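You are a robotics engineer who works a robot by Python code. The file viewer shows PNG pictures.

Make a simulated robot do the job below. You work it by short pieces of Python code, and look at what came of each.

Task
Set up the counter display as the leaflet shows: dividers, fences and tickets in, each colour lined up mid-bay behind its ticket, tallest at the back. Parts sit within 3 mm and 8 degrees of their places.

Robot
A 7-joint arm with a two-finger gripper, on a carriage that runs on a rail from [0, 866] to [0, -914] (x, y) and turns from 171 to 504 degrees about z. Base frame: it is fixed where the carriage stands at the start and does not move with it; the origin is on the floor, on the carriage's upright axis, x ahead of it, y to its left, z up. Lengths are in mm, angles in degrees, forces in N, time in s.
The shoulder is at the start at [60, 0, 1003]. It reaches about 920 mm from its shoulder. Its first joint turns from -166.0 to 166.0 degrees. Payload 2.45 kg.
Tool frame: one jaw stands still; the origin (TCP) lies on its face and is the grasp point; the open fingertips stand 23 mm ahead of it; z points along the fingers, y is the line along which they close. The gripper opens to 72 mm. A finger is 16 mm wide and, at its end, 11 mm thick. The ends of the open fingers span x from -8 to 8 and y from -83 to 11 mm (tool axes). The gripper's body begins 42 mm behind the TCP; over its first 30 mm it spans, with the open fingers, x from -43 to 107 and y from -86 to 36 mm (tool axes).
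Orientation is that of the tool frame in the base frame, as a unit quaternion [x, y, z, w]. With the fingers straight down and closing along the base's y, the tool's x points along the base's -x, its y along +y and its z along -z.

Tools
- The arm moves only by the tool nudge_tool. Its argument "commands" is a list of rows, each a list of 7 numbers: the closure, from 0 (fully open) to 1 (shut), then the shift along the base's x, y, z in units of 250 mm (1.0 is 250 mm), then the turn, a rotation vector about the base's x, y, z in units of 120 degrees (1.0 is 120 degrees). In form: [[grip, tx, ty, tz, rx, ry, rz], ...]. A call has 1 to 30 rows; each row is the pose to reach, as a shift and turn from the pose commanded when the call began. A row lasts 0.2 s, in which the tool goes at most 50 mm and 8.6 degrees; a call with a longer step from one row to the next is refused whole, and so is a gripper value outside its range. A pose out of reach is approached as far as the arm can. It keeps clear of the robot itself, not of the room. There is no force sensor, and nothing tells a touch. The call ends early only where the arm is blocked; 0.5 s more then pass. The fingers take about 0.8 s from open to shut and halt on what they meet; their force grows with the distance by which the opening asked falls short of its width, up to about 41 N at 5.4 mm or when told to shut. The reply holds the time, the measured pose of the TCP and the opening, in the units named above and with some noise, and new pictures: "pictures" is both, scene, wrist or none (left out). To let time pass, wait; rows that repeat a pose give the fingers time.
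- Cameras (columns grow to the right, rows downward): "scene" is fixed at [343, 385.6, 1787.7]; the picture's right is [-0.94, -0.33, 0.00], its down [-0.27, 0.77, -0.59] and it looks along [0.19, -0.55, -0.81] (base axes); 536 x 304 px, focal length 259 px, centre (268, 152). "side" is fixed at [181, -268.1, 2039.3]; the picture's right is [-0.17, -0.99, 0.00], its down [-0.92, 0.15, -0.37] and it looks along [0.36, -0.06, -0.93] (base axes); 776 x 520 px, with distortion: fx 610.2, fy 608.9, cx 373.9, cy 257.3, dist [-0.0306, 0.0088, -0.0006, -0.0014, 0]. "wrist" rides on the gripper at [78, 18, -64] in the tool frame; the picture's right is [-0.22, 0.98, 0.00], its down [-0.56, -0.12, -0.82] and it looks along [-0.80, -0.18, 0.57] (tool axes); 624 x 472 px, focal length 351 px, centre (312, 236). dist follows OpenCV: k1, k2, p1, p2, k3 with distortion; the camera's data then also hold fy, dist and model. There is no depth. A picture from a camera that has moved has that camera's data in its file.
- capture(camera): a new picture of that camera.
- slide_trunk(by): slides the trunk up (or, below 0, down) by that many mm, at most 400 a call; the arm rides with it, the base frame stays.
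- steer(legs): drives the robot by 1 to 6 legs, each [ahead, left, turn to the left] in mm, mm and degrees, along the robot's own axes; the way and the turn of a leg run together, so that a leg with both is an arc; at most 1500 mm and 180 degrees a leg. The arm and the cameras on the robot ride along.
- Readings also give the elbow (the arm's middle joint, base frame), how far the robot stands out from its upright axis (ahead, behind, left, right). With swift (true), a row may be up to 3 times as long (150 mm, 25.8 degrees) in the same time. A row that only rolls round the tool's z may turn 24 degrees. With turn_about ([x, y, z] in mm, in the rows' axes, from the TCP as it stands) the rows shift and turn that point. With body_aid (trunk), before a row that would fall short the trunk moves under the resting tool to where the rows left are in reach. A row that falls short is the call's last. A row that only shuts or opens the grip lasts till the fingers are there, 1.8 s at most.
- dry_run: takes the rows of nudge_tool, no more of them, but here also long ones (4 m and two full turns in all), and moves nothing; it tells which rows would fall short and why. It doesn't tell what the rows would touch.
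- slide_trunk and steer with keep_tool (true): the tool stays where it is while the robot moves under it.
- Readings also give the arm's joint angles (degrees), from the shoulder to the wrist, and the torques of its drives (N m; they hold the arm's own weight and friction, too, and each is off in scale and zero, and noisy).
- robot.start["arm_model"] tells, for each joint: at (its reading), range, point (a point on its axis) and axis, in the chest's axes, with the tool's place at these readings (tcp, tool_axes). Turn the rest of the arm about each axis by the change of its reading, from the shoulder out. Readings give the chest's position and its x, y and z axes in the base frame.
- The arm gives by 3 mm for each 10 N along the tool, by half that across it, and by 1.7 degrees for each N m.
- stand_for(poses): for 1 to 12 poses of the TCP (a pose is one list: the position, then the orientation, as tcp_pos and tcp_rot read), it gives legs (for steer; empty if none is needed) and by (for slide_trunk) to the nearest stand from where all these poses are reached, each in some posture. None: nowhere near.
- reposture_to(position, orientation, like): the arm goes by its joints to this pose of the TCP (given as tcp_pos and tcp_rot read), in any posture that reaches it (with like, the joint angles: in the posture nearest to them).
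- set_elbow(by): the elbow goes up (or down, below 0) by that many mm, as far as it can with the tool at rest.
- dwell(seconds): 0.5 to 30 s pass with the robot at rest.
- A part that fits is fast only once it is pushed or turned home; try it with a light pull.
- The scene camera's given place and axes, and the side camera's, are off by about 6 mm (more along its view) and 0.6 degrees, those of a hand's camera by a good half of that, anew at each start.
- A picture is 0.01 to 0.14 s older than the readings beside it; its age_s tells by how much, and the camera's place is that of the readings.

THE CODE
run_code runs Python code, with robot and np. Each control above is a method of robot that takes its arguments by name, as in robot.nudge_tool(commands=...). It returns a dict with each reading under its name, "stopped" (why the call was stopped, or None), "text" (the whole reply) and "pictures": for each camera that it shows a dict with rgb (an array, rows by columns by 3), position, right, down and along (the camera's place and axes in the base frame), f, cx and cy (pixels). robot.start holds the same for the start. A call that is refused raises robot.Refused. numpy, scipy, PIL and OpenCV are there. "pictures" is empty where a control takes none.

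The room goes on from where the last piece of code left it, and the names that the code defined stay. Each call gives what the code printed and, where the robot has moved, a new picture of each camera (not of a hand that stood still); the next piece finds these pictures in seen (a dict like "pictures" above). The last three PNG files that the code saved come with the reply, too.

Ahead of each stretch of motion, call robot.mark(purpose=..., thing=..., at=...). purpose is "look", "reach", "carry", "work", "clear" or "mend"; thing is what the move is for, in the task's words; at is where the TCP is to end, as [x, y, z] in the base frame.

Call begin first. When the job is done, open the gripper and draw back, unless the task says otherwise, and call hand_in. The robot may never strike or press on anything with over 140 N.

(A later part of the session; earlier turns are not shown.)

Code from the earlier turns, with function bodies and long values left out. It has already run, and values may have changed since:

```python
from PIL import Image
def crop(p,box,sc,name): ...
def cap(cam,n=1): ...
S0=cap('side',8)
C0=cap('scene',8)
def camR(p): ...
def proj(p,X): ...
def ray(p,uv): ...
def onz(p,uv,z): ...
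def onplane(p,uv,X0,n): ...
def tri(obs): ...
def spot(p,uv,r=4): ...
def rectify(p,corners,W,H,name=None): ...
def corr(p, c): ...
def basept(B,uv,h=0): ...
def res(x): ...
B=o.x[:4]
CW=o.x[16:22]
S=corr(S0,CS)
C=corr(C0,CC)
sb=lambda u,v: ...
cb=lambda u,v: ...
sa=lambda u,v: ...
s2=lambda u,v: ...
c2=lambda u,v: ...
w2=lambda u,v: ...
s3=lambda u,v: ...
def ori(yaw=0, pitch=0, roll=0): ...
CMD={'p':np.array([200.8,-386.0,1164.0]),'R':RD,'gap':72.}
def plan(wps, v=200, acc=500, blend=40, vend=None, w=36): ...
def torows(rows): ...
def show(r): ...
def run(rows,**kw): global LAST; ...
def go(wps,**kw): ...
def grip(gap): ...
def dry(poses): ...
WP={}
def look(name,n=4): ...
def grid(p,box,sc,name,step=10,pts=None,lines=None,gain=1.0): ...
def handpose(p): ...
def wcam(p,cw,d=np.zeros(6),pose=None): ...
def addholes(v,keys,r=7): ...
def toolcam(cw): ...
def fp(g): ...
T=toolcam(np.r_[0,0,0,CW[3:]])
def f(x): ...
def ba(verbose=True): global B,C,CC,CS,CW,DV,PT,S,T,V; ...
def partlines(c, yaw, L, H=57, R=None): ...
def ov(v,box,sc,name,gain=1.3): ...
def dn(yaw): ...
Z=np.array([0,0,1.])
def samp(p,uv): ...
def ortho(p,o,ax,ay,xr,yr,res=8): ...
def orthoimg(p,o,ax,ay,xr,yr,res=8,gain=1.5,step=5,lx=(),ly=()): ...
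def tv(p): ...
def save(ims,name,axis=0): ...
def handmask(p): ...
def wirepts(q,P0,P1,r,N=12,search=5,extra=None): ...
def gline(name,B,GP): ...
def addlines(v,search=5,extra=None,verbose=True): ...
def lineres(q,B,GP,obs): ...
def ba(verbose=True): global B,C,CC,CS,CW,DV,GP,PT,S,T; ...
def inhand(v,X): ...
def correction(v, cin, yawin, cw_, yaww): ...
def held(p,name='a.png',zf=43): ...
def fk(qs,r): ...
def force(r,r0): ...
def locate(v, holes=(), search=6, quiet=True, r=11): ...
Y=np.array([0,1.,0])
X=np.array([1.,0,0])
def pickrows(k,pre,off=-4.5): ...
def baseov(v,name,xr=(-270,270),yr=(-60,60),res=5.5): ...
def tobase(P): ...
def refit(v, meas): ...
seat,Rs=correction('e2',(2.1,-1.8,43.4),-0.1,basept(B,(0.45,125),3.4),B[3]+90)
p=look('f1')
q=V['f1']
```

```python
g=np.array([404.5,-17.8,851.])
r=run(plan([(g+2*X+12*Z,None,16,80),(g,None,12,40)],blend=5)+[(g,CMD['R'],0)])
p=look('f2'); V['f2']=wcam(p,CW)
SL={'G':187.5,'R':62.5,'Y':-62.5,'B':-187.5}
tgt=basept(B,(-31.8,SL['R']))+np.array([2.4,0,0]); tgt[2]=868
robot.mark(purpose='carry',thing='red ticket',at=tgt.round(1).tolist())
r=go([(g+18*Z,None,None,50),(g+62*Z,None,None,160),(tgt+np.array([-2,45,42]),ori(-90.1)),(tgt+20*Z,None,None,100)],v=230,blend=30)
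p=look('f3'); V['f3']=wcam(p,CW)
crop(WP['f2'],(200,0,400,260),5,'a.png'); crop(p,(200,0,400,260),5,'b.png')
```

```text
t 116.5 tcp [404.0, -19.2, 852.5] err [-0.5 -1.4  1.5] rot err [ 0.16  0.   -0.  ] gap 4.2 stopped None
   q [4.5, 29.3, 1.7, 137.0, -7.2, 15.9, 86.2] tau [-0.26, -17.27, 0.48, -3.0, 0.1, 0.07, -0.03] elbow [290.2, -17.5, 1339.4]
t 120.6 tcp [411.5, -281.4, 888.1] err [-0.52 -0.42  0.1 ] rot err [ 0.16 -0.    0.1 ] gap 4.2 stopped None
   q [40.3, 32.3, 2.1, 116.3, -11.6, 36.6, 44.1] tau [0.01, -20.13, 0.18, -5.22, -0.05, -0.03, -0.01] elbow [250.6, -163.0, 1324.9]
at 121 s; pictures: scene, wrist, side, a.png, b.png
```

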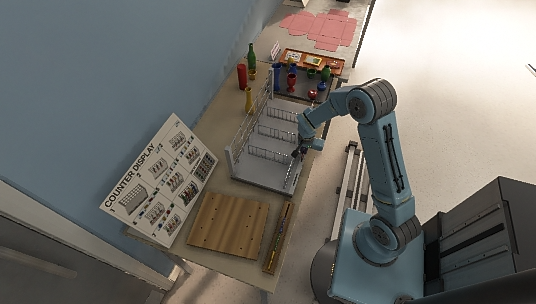

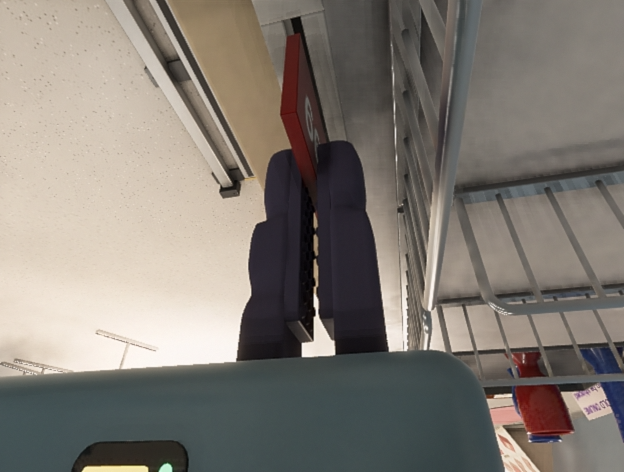

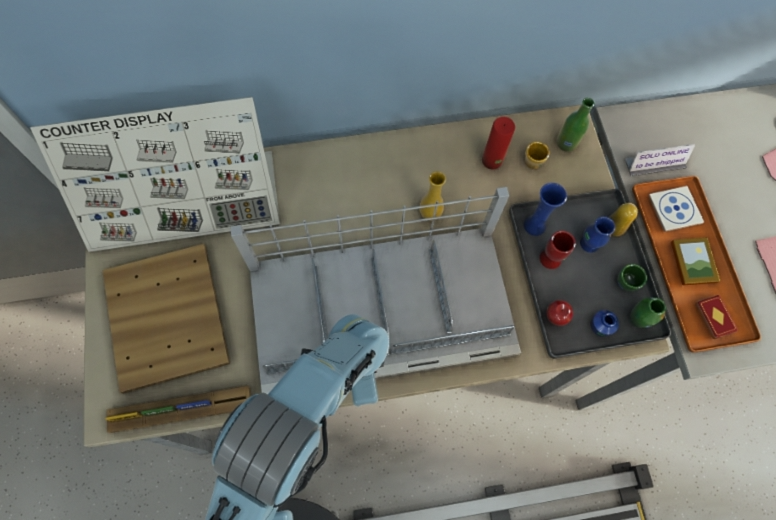

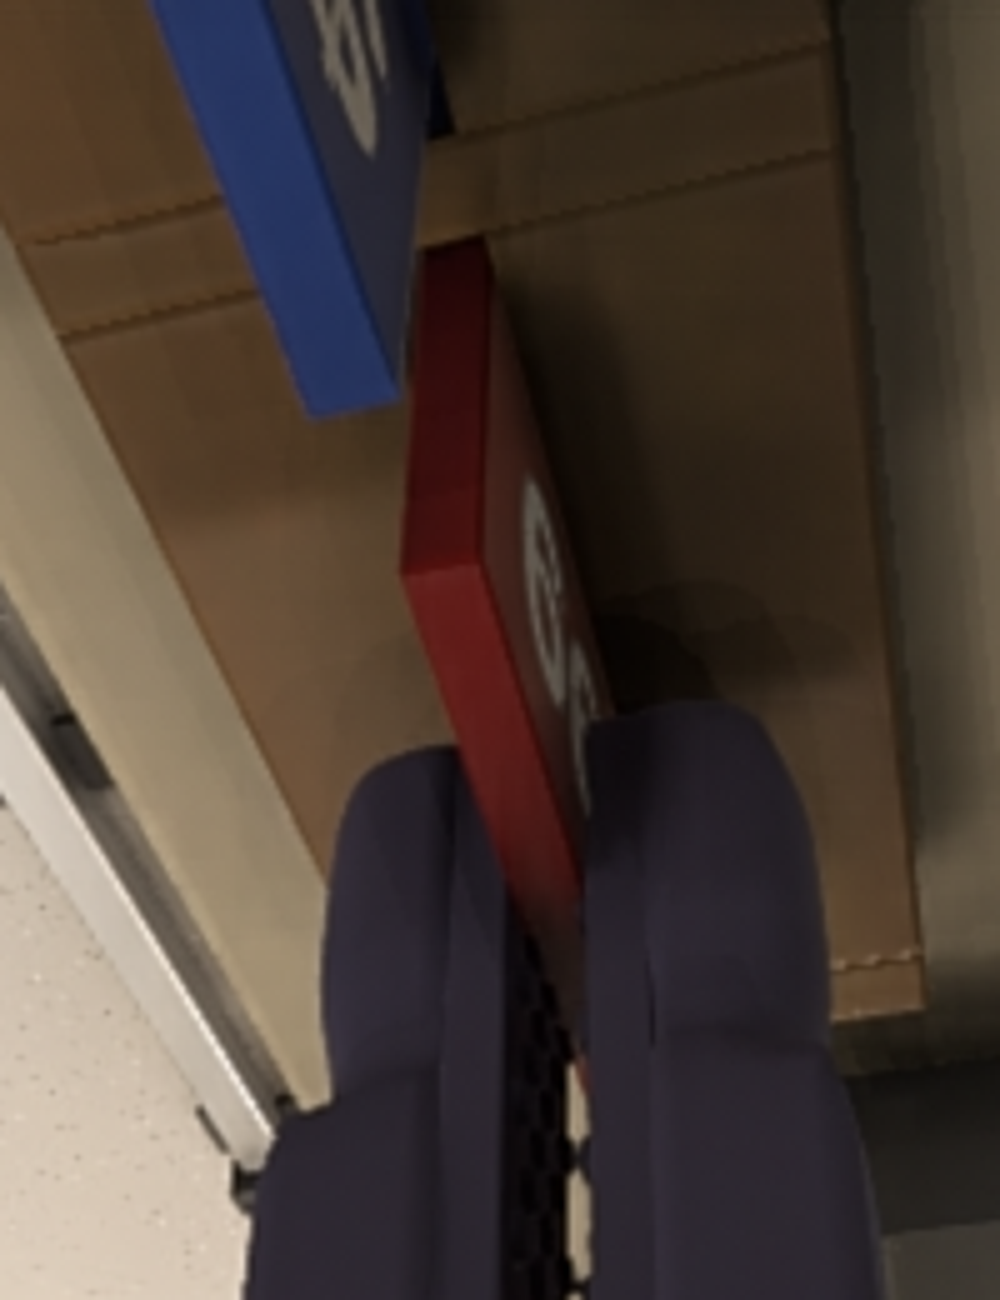

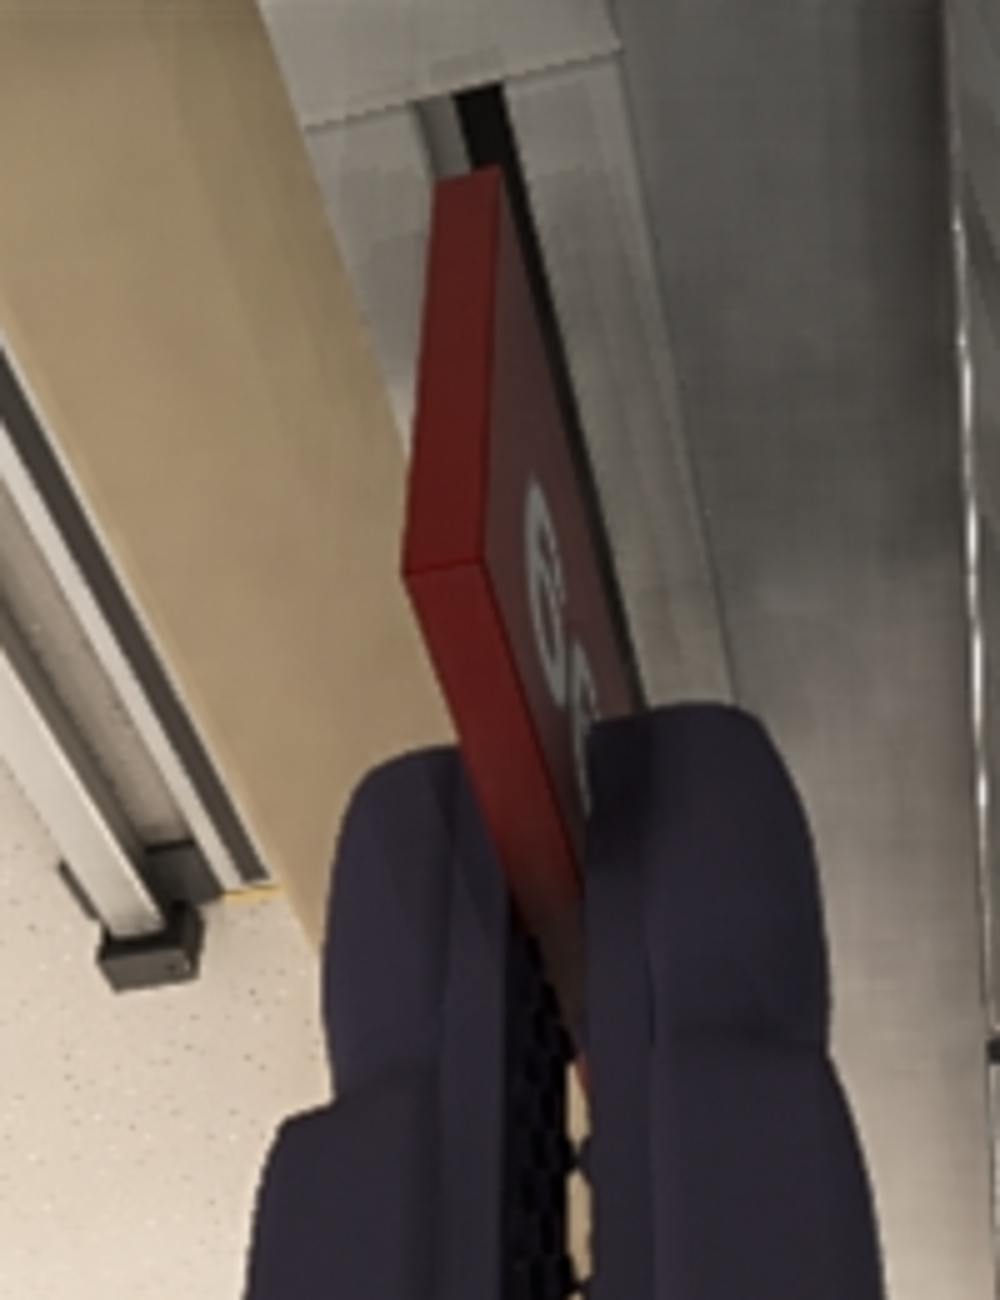

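```python
tc=[(280.7,114.6),(296.4,112)]; bc=[(287.2,35.8),(300,33.4)]
for xe in(29.5,30.5,31.5,32.5):
    print(xe,[onplane(T,u,(xe,0,0),X)[1:] for u in tc+bc])
q=V['f2']
for z in(818.5,): print([onz(q,u,z)[:2] for u in[(212,68),(366,30.4),(284.4,49.6),(297.2,47.2),(383.6,191),(384.8,201.6),(205,49),(365,9)]], q['hand'][0])
for z in(844,845,846): print(z,[onz(q,u,z)[:2] for u in[(280.3,114.6),(295.8,112),(262,83.6),(280.2,80)]])
print([onz(V['f1'],u,818.5)[:2] for u in[(216,21.4),(369,144.6),(370.6,156)]])
baseov('f3','a.png',(-110,-40),(-10,50),18)
```

```text
29.5 [array([-3.17,  8.18]), array([0.57, 8.  ]), array([-3.2 , 44.86]), array([ 0.64, 44.47])]
30.5 [array([-2.78,  6.73]), array([0.88, 6.54]), array([-2.81, 42.63]), array([ 0.94, 42.25])]
31.5 [array([-2.4 ,  5.27]), array([1.18, 5.09]), array([-2.43, 40.4 ]), array([ 1.25, 40.03])]
32.5 [array([-2.01,  3.81]), array([1.49, 3.64]), array([-2.04, 38.17]), array([ 1.55, 37.81])]
[array([379.9 ,  12.41]), array([422.78,  12.9 ]), array([401.06,  12.84]), array([404.56,  12.69]), array([423.58, -49.31]), array([423.68, -55.93]), array([380.44,  17.67]), array([423.04,  17.93])] [404.03 -18.58 851.93]
844 [array([400.83,  11.08]), array([404.48,  10.97]), array([399.31,  19.28]), array([403.31,  19.21])]
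845 [array([401.1 ,  11.77]), array([404.7 ,  11.65]), array([399.6 ,  19.85]), array([403.54,  19.78])]
846 [array([401.37,  12.45]), array([404.91,  12.34]), array([399.89,  20.41]), array([403.77,  20.34])]
[array([379.61,  13.39]), array([422.64, -48.06]), array([422.72, -54.83])]
at 121 s; pictures: a.png
```

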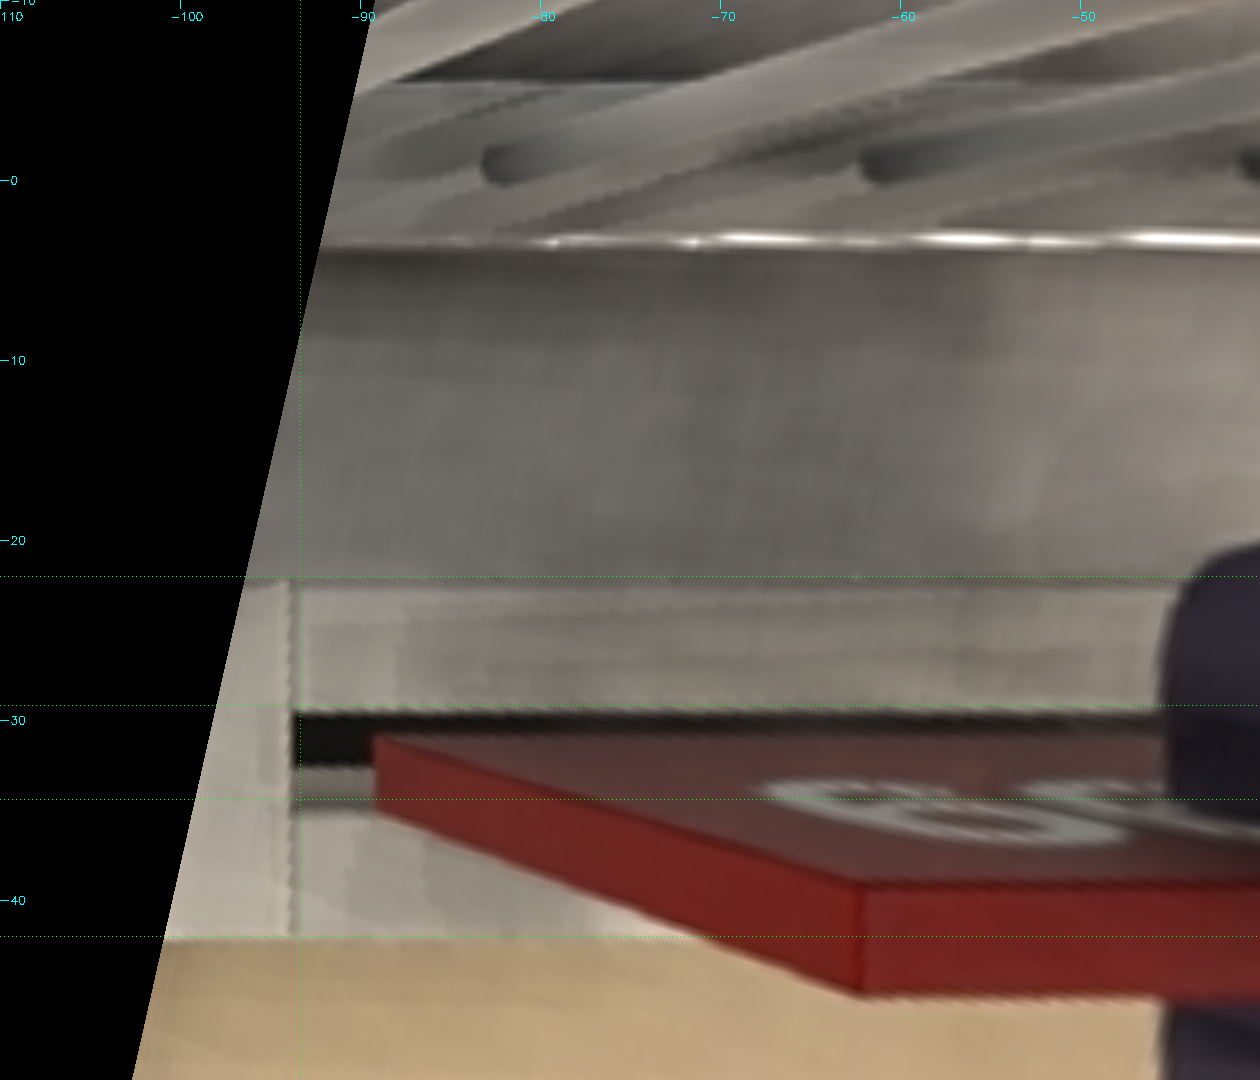

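```python
refit('f3',[(-90,22.4,0,None,21.9,.2),(-48,22.5,0,None,21.9,.2),(-98,42.2,0,None,41.8,.2),(-93.8,32.25,0,-93.35,31.8,.15),(-82.2,-0.9,3.2,-125+40.85,None,.7),(-40,-0.9,3.2,-125+81.7,None,.7)])
seat,Rs=correction('f3',(0.2,-1.03,43.1),0,basept(B,(-31.8,SL['R']),0),B[3]+90); print(seat)
r0=LAST
r=go([(seat+5*Z,Rs,None,30),(seat-4*Z,None,None,20)],blend=2); print(force(r,r0))
p=look('f4'); V['f4']=wcam(p,CW); crop(p,(200,0,400,260),5,'b.png')
```

```text
f3 res [ 0.19  0.55 -0.4  -0.53 -0.14  0.94  1.08] d [ 0.48 -0.43 -0.14  0.01  0.01  0.04] hand [ 411.53 -280.89  887.28] -cmd [-0.49  0.09 -0.72] [0.13 0.05 0.04] sd [0.15 0.29 0.59 0.1  0.1  0.09]
shift [-0.85 -0.39 -9.05] dyaw -0.1
[ 411.17 -281.37  878.95]
t 124.1 tcp [411.3, -282.1, 875.4] err [ 0.13 -0.73  0.45] rot err [ 0.16 -0.    0.2 ] gap 4.2 stopped None
   q [40.3, 33.7, 2.0, 116.6, -11.0, 34.5, 44.5] tau [-0.63, -20.62, -0.07, -4.71, 0.03, -0.03, 0.05] elbow [257.8, -163.9, 1319.6]
[ 1.32 -2.21 -0.6   0.51  0.2   0.1 ]
at 124 s; pictures: scene, wrist, side, b.png
```

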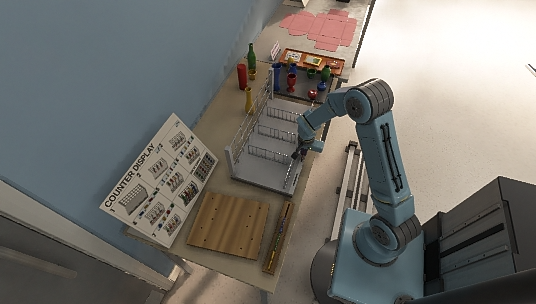

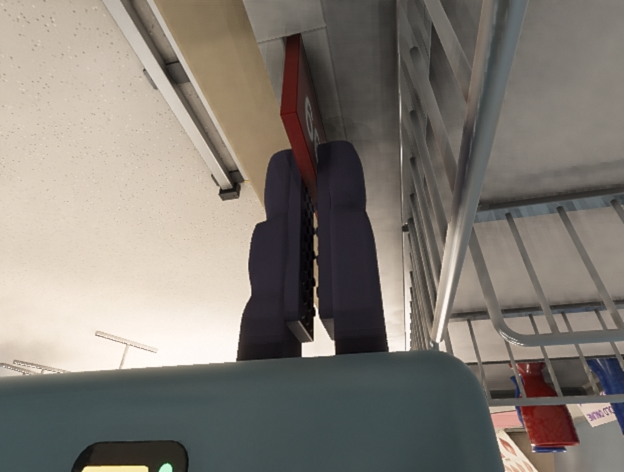

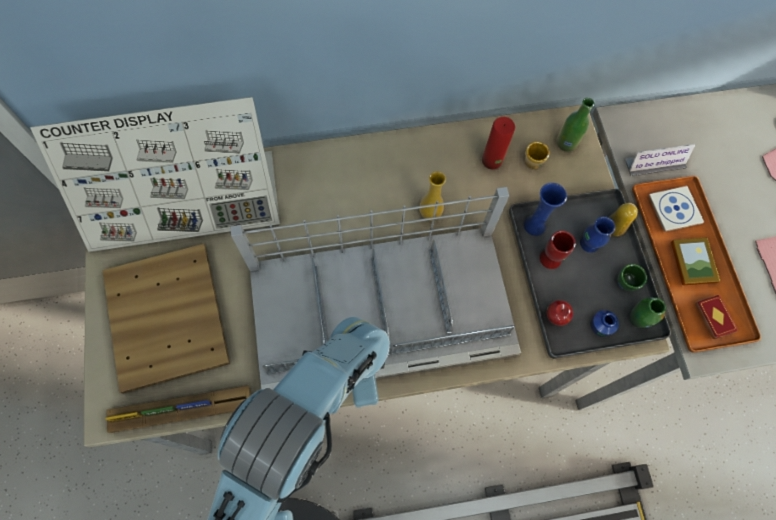

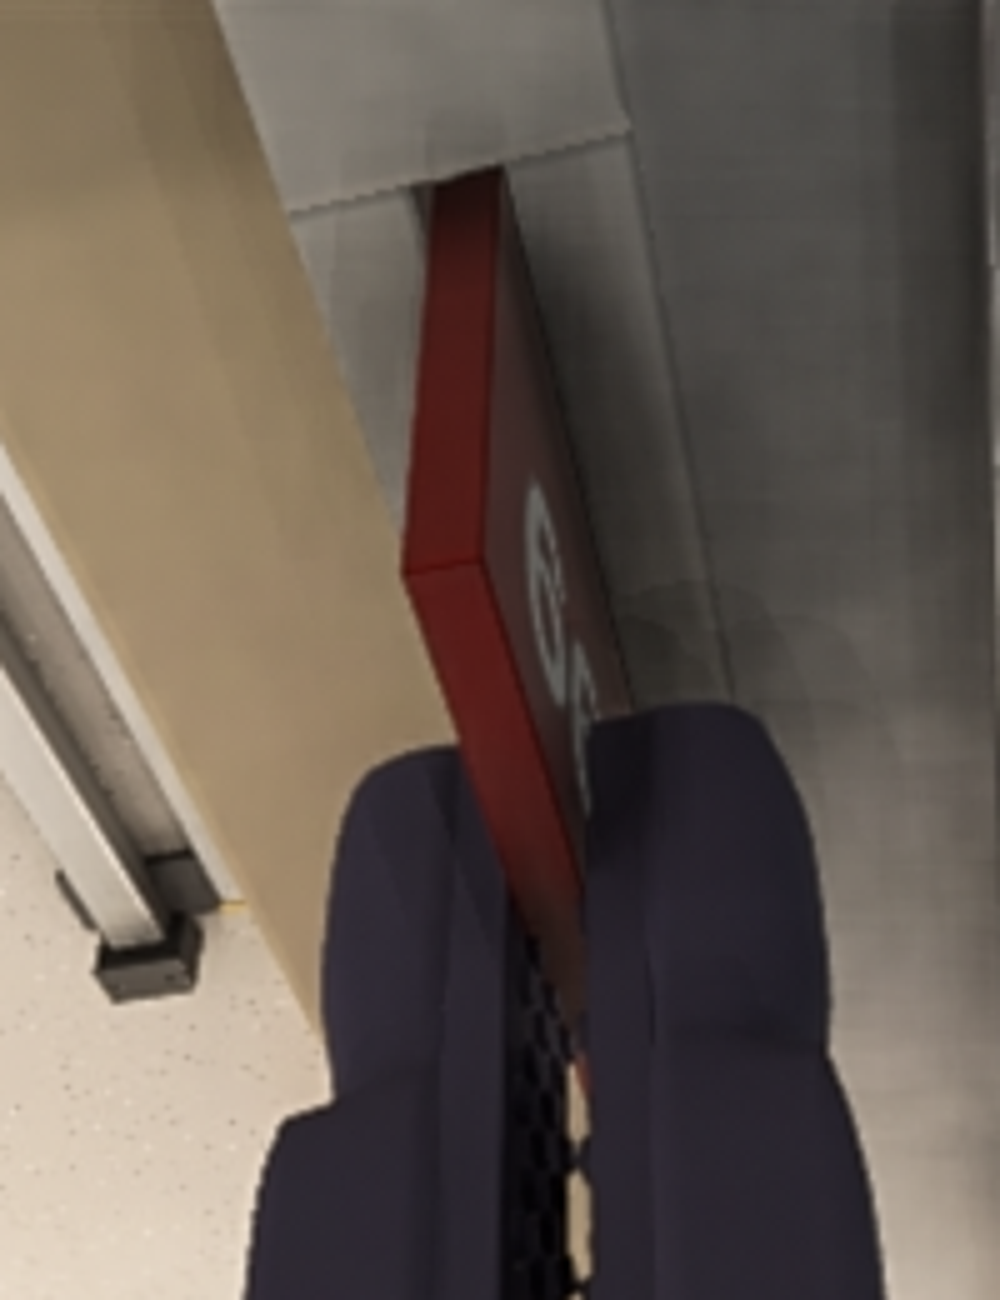

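```python
r0=LAST
r=go([(seat+0.3*Y-13*Z,None,None,25)]); print(force(r,r0))
p=look('f5'); V['f5']=wcam(p,CW); crop(p,(200,0,400,260),5,'b.png'); print(V['f5']['hand'][0])
baseov('f5','a.png',(-110,-40),(-10,50),18)
```

```text
t 127.3 tcp [410.7, -280.0, 866.3] err [-0.47  1.07  0.35] rot err [0.08 0.08 0.2 ] gap 4.2 stopped None
   q [40.0, 34.6, 1.8, 117.0, -10.7, 33.0, 45.1] tau [-0.52, -19.73, -0.29, -4.29, -0.15, -0.08, 0.03] elbow [263.3, -168.5, 1312.4]
[ 0.3   0.11  2.03  0.22 -0.13 -0.03]
[ 410.71 -280.23  866.66]
at 127 s; pictures: scene, wrist, side, b.png, a.png
```

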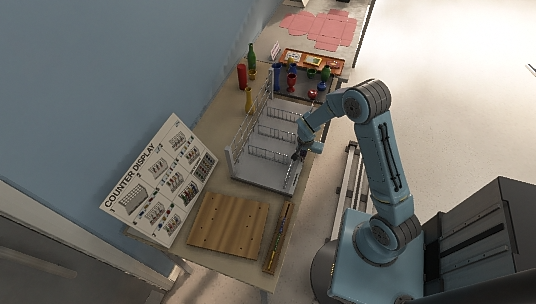

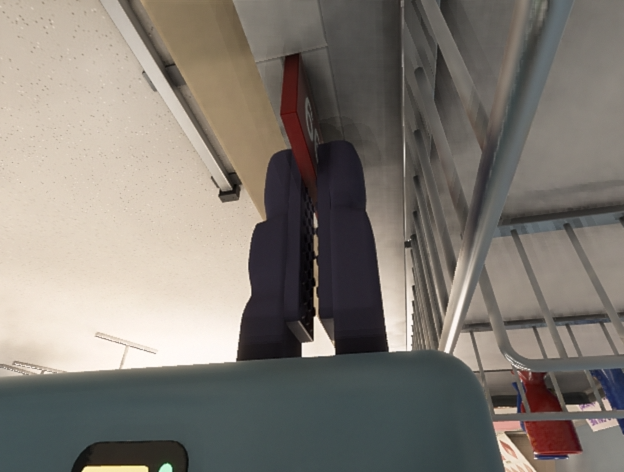

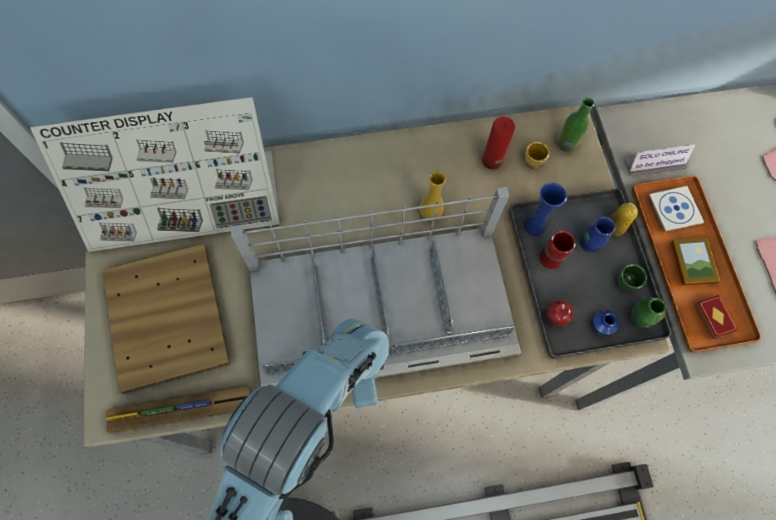

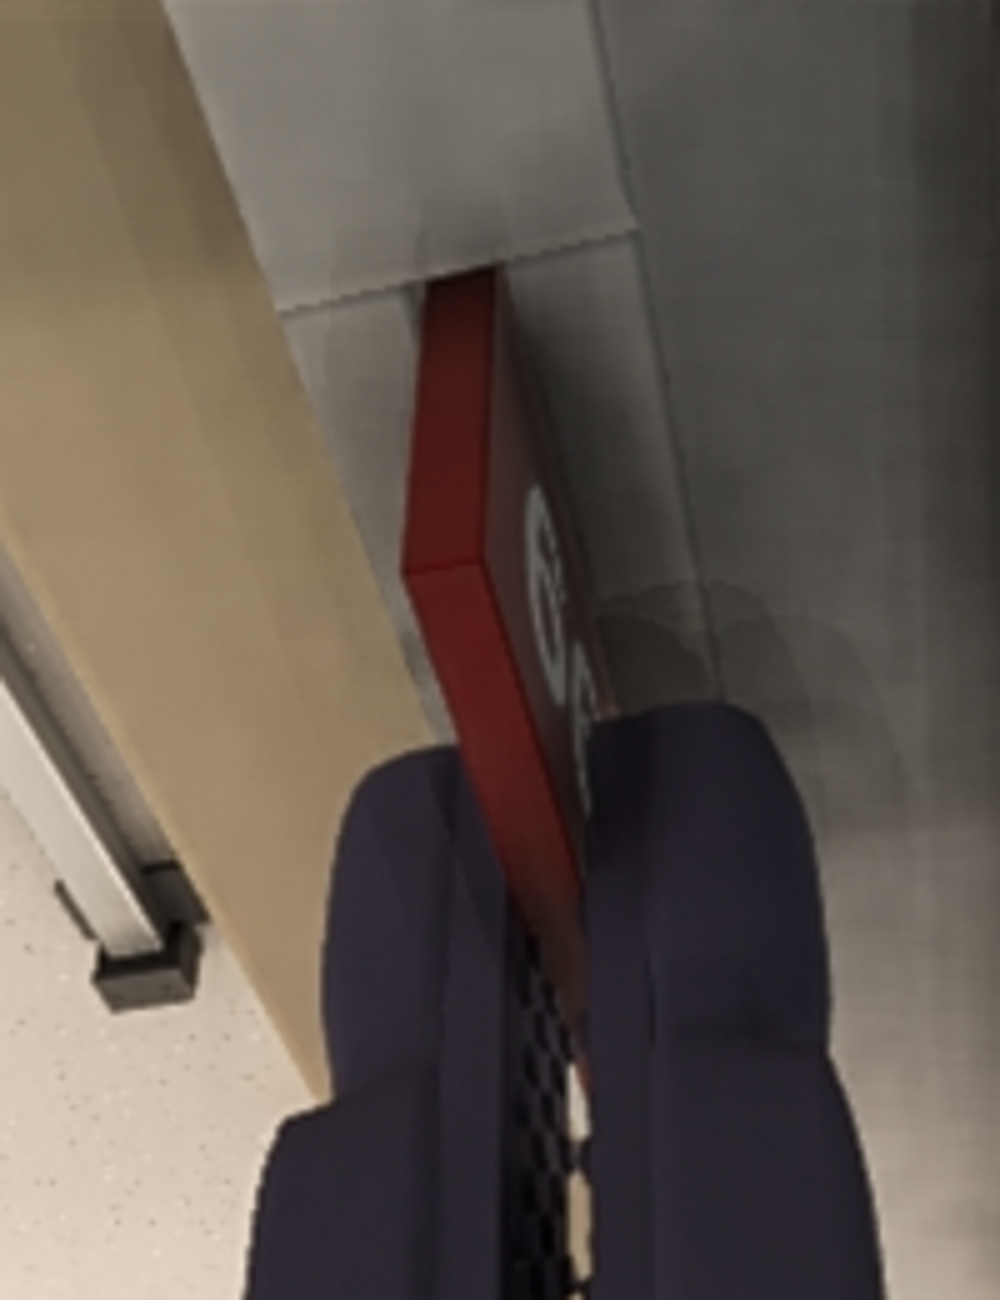

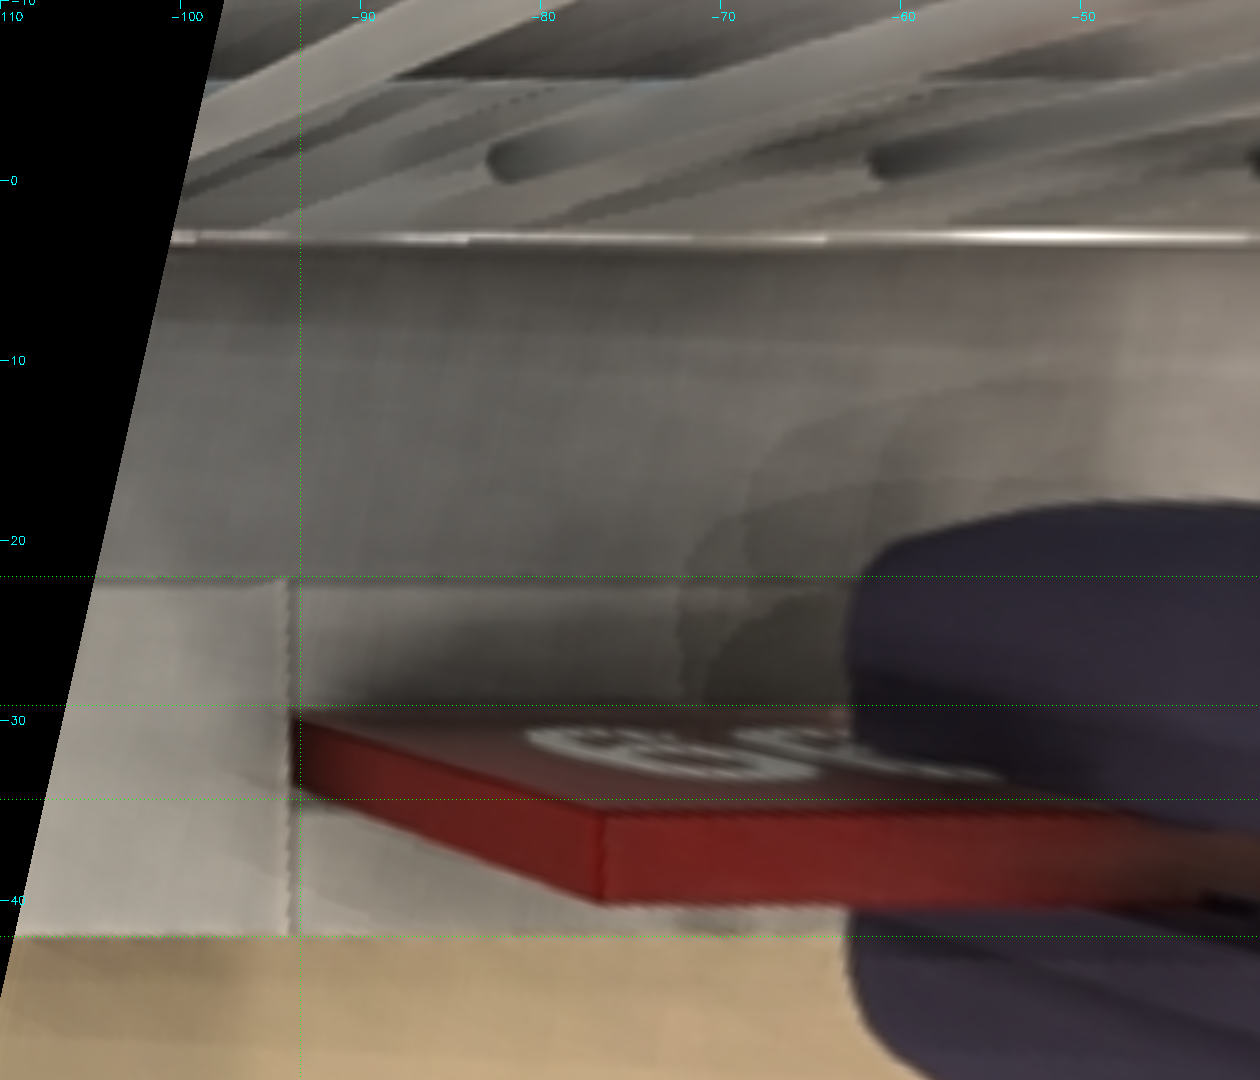

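```python
robot.mark(purpose='work',thing='red ticket: press home',at=(seat-15*Z).round(1).tolist())
r=go([(seat+0.3*Y-15.3*Z,None,None,25)]); print(force(r,r0))
p=look('f6'); V['f6']=wcam(p,CW); crop(p,(200,0,400,260),5,'b.png'); print(V['f6']['hand'][0])
```

```text
t 129.8 tcp [410.7, -280.1, 866.3] err [-0.47  0.97  2.65] rot err [ 0.08 -0.08  0.2 ] gap 4.2 stopped None
   q [40.0, 34.7, 1.8, 116.9, -10.6, 33.0, 45.0] tau [-0.04, -17.57, 0.38, -3.44, 0.0, -0.01, -0.03] elbow [263.3, -168.5, 1312.4]
[ 0.41  0.63  6.56 -0.38  0.2  -0.13]
[ 410.77 -280.29  866.65]
at 130 s; pictures: scene, wrist, side, b.png
```

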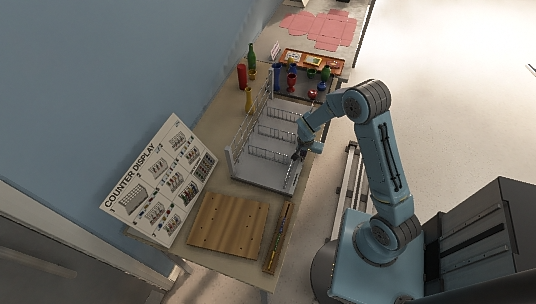

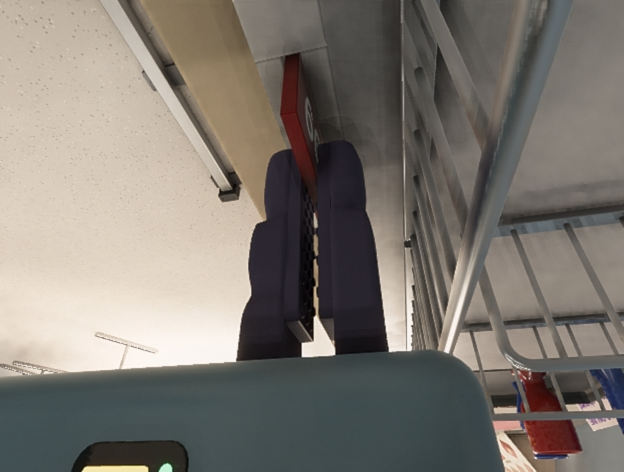

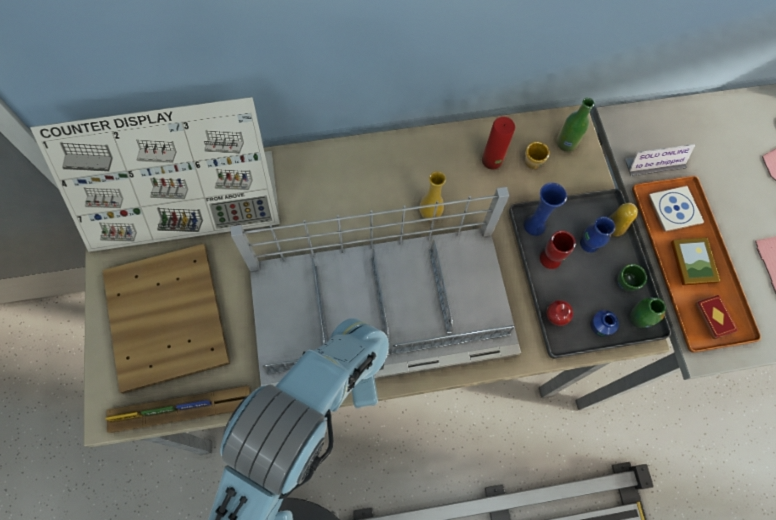

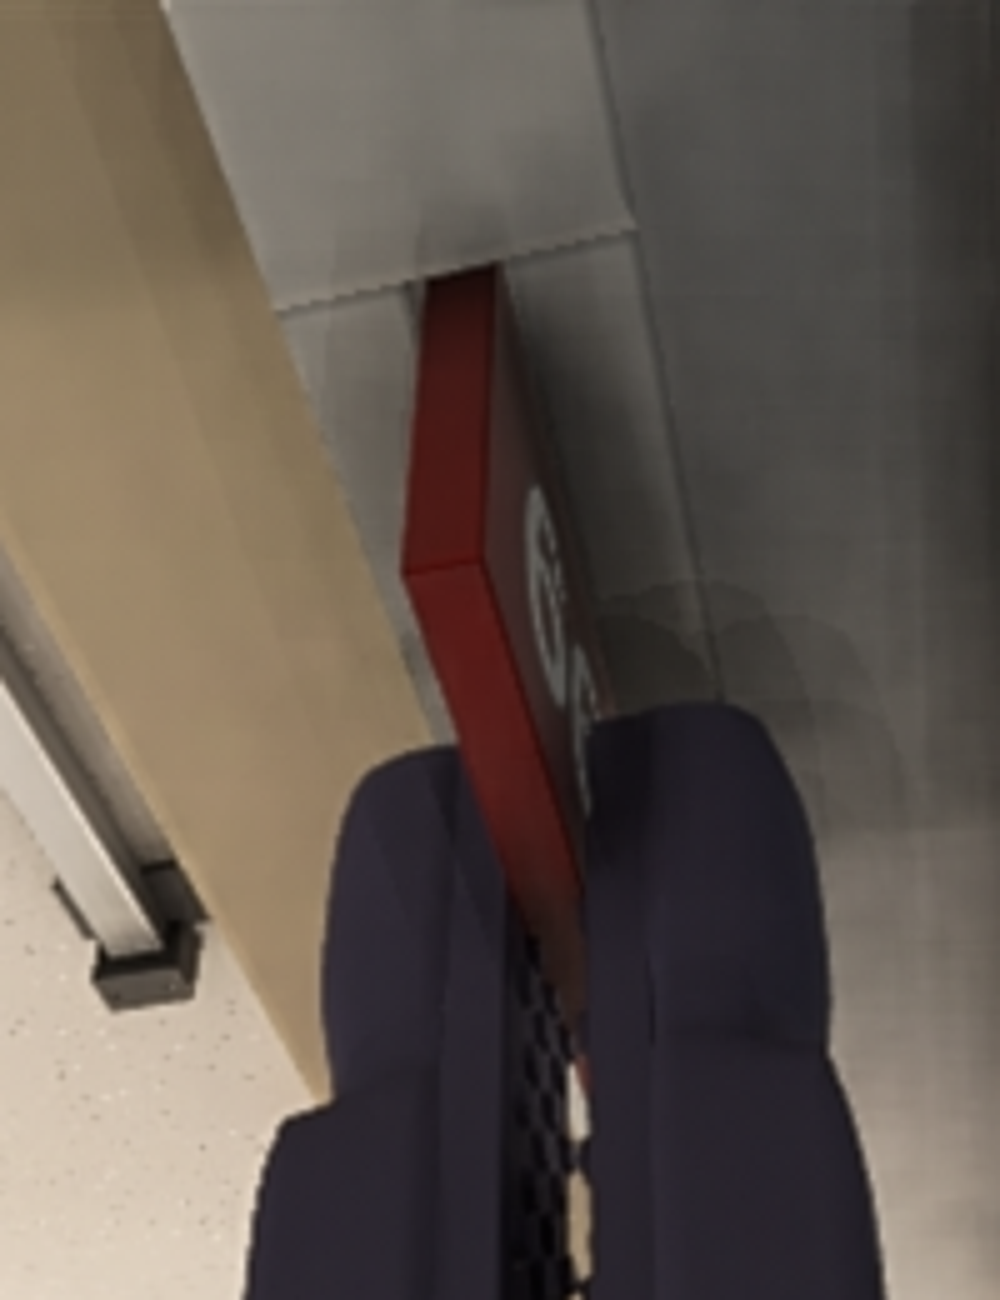

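```python
TY={'R':-17.8,'B':50.2,'G':118.2,'Y':186.2}; CN={'R':'red','B':'blue','G':'green','Y':'yellow'}
def ticket_fetch(k,prev):
    s=CMD['p'].copy(); s[2]=866.3
    robot.mark(purpose='clear',thing=CN[prev]+' ticket',at=(s+np.array([2,0,35])).round(1).tolist())
    run([(s,CMD['R'],18)])
    g=np.array([403.8,TY[k],851.])
    robot.mark(purpose='reach',thing=CN[k]+' ticket',at=g.round(1).tolist())
    rows=plan([(s+2.5*X+10*Z,None,18,70),(s+2*X+42*Z,None,18),(g+np.array([5,-25,55]),ori(-90),18),(g+4*X+28*Z,None,18,120),(g+2.5*X+10*Z,None,16,70),(g,None,12,40)],v=230,blend=25)
    run(rows+[(g,ori(-90),0)])
    p=look(k+'t1'); V[k+'t1']=wcam(p,CW)
    tgt=basept(B,(-31.8,SL[k]))+np.array([1.2,0,0]); tgt[2]=866.3
    robot.mark(purpose='carry',thing=CN[k]+' ticket',at=tgt.round(1).tolist())
    go([(g+18*Z,None,None,50),(g+66*Z,None,None,160),(tgt+np.array([-2,40,50]),ori(-90.2)),(tgt+17.5*Z,None,None,90)],v=230,blend=30)
    p=look(k+'t2'); V[k+'t2']=wcam(p,CW)
    a=np.array(Image.fromarray(WP[k+'t1']['rgb']).crop((230,0,380,170)).resize((750,850),Image.BICUBIC)); b=np.array(Image.fromarray(p['rgb']).crop((230,0,380,170)).resize((750,850),Image.BICUBIC))
    save([np.clip(a*1.4,0,255).astype(np.uint8),np.clip(b*1.4,0,255).astype(np.uint8)],'a.png',1)
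    baseov(k+'t2','b.png',(-SL[k]-47.5,-SL[k]+22.5),(-10,50),18)
ticket_fetch('B','R')
```

```text
t 130.5 tcp [411.5, -280.3, 866.8] err [0.33 0.77 0.5 ] rot err [ 0.08 -0.08  0.2 ] gap 17.9 stopped None
   q [40.0, 34.7, 1.8, 117.0, -10.6, 32.8, 45.1] tau [-0.57, -21.17, 0.44, -4.63, 0.05, 0.03, 0.04] elbow [261.3, -168.7, 1313.6]
t 135.4 tcp [404.1, 50.1, 851.0] err [ 0.3 -0.1  0. ] rot err [-0.24  0.24 -0.16] gap 4.0 stopped None
   q [-7.6, 29.4, 0.9, 136.6, -6.8, 16.3, 97.2] tau [-0.94, -17.22, 0.3, -3.45, 0.0, 0.11, -0.02] elbow [291.6, 31.0, 1341.6]
t 140.0 tcp [410.0, -530.5, 883.6] err [-0.08  0.48 -0.2 ] rot err [0.  0.  0.2] gap 4.0 stopped None
   q [56.7, 53.0, 0.3, 71.3, -18.1, 65.3, 16.0] tau [-0.68, -29.51, -0.01, -6.88, -0.04, -0.03, 0.06] elbow [249.2, -291.5, 1216.3]
at 140 s; pictures: scene, wrist, side, a.png, b.png
```

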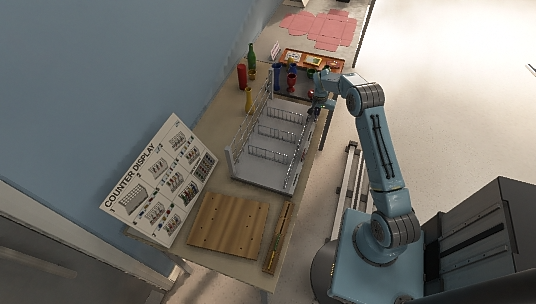

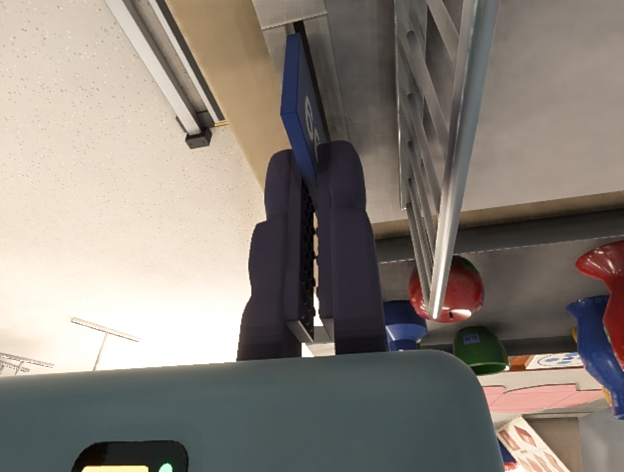

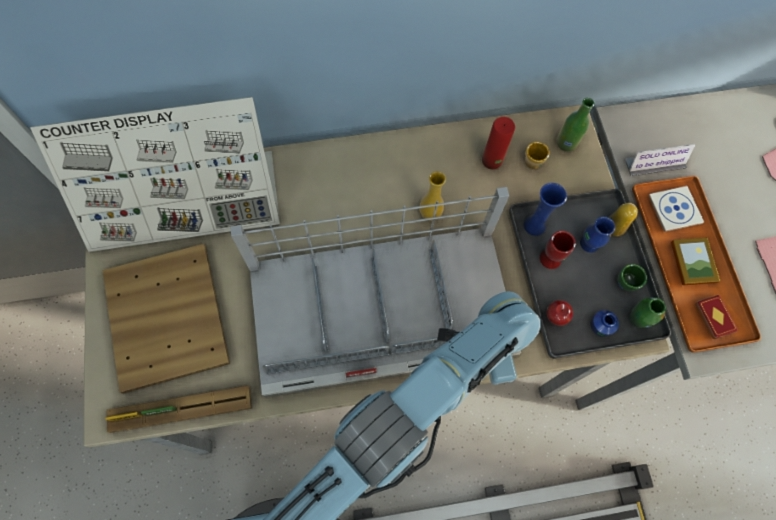

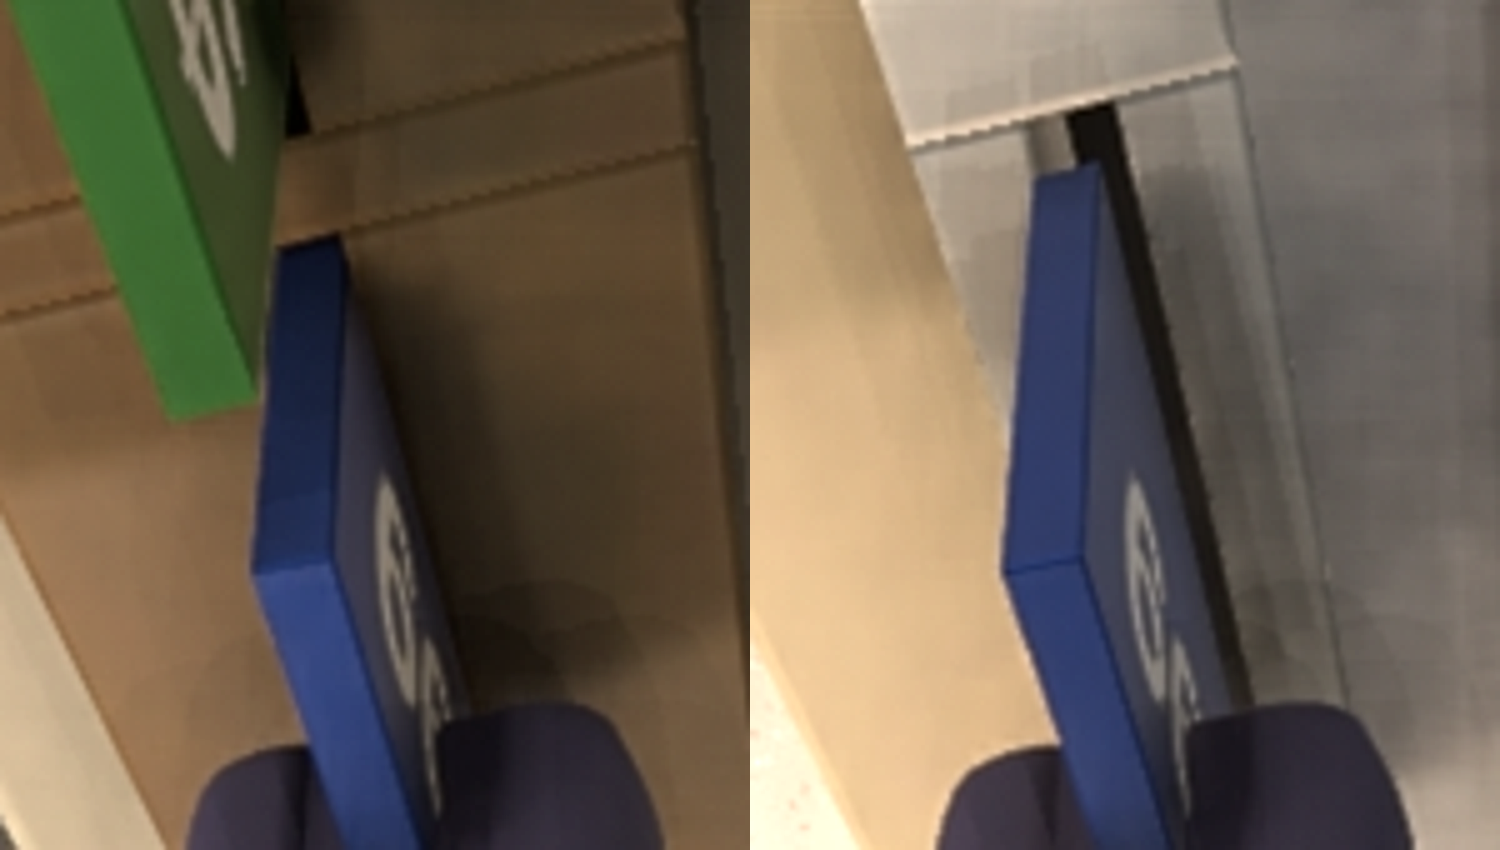

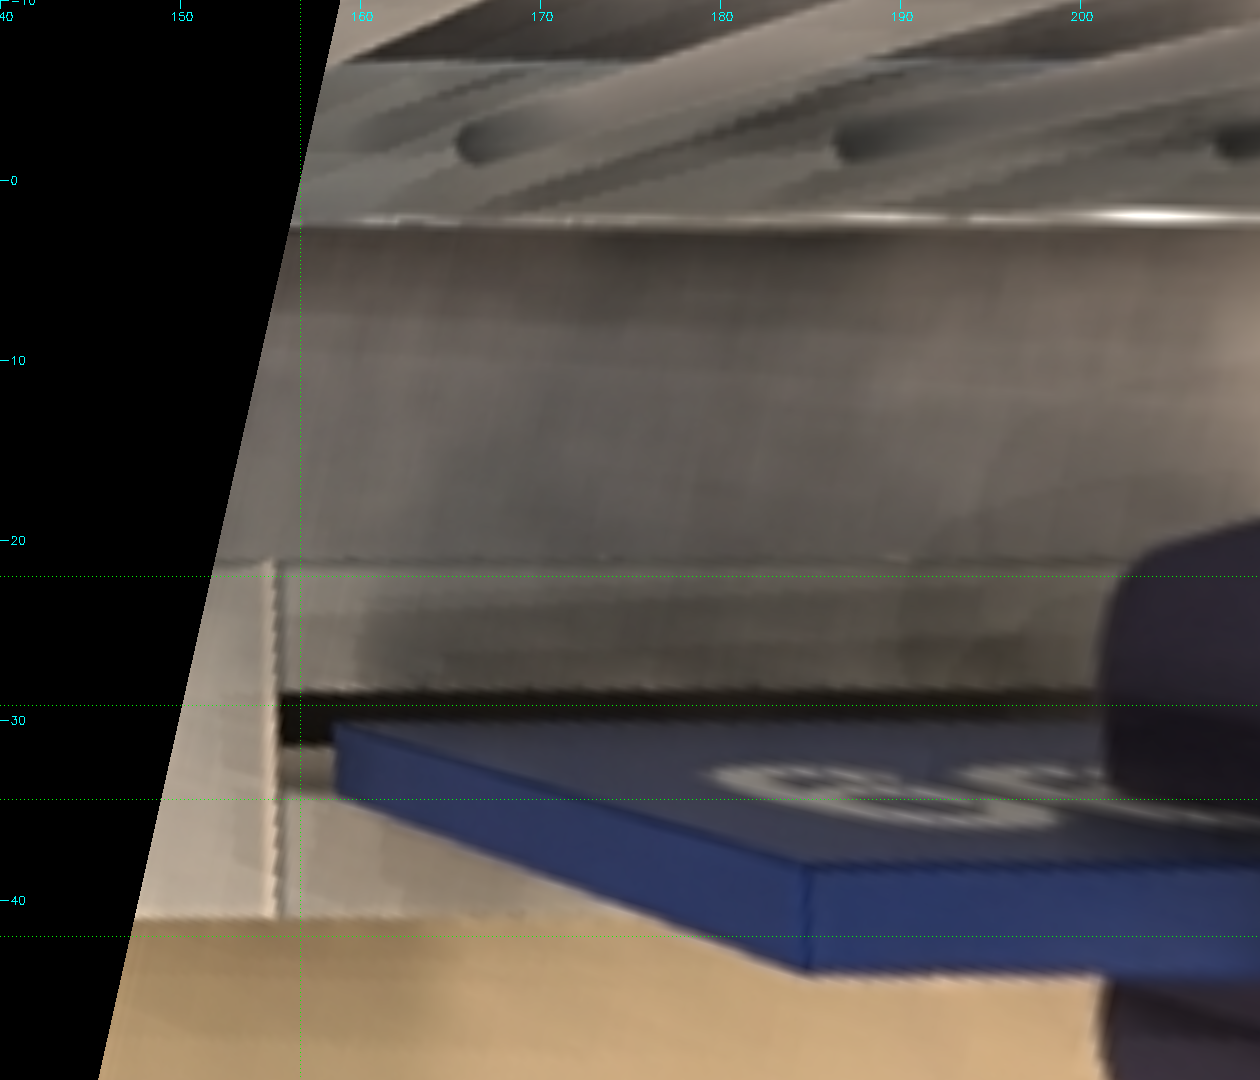

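```python
def ticket_put(k,a,b,b1,b2,cin=(0.2,-1.03,43.1)):
    v=k+'t2'; a0=-SL[k]-30.85
    refit(v,[(a+3,b1,0,None,21.9,.2),(a+45,b1,0,None,21.9,.2),(a-4,b2,0,None,41.8,.2),(a,b,0,a0,31.8,.15)])
    seat,Rs=correction(v,cin,0,basept(B,(-31.8,SL[k]),0),B[3]+90); print(seat)
    r0=LAST
    r=go([(seat+2.5*Z,Rs,None,20),(seat-3*Z,None,None,18),(seat-13.8*Z,None,None,30)],blend=1); print(force(r,r0))
    p=look(k+'t3'); V[k+'t3']=wcam(p,CW); print(V[k+'t3']['hand'][0]); crop(p,(200,0,400,200),4,'a.png')
ticket_put('B',155.55,31.1,21.2,41.0)
```

```text
Bt2 res [-0.1  -0.1  -0.19 -0.2   0.14] d [-0.65 -0.87  0.46 -0.01  0.01  0.  ] hand [ 409.88 -530.85  884.11] -cmd [-0.21  0.13  0.31] [-0.08  0.07  0.15] sd [0.15 0.31 0.65 0.1  0.1  0.09]
shift [ 0.09 -0.27 -5.88] dyaw -0.11
[ 410.17 -531.25  877.92]
t 143.2 tcp [411.5, -531.2, 867.7] err [1.33 0.05 3.58] rot err [-0.32 -0.16  0.31] gap 4.0 stopped None
   q [56.7, 54.3, 0.2, 71.8, -17.3, 62.8, 16.7] tau [-0.94, -24.79, 0.09, -6.1, -0.1, -0.03, 0.09] elbow [251.8, -292.1, 1208.6]
[-3.93  5.09  6.78 -0.85 -0.77  0.03]
[ 411.2  -530.89  867.56]
at 143 s; pictures: scene, wrist, side, a.png
```

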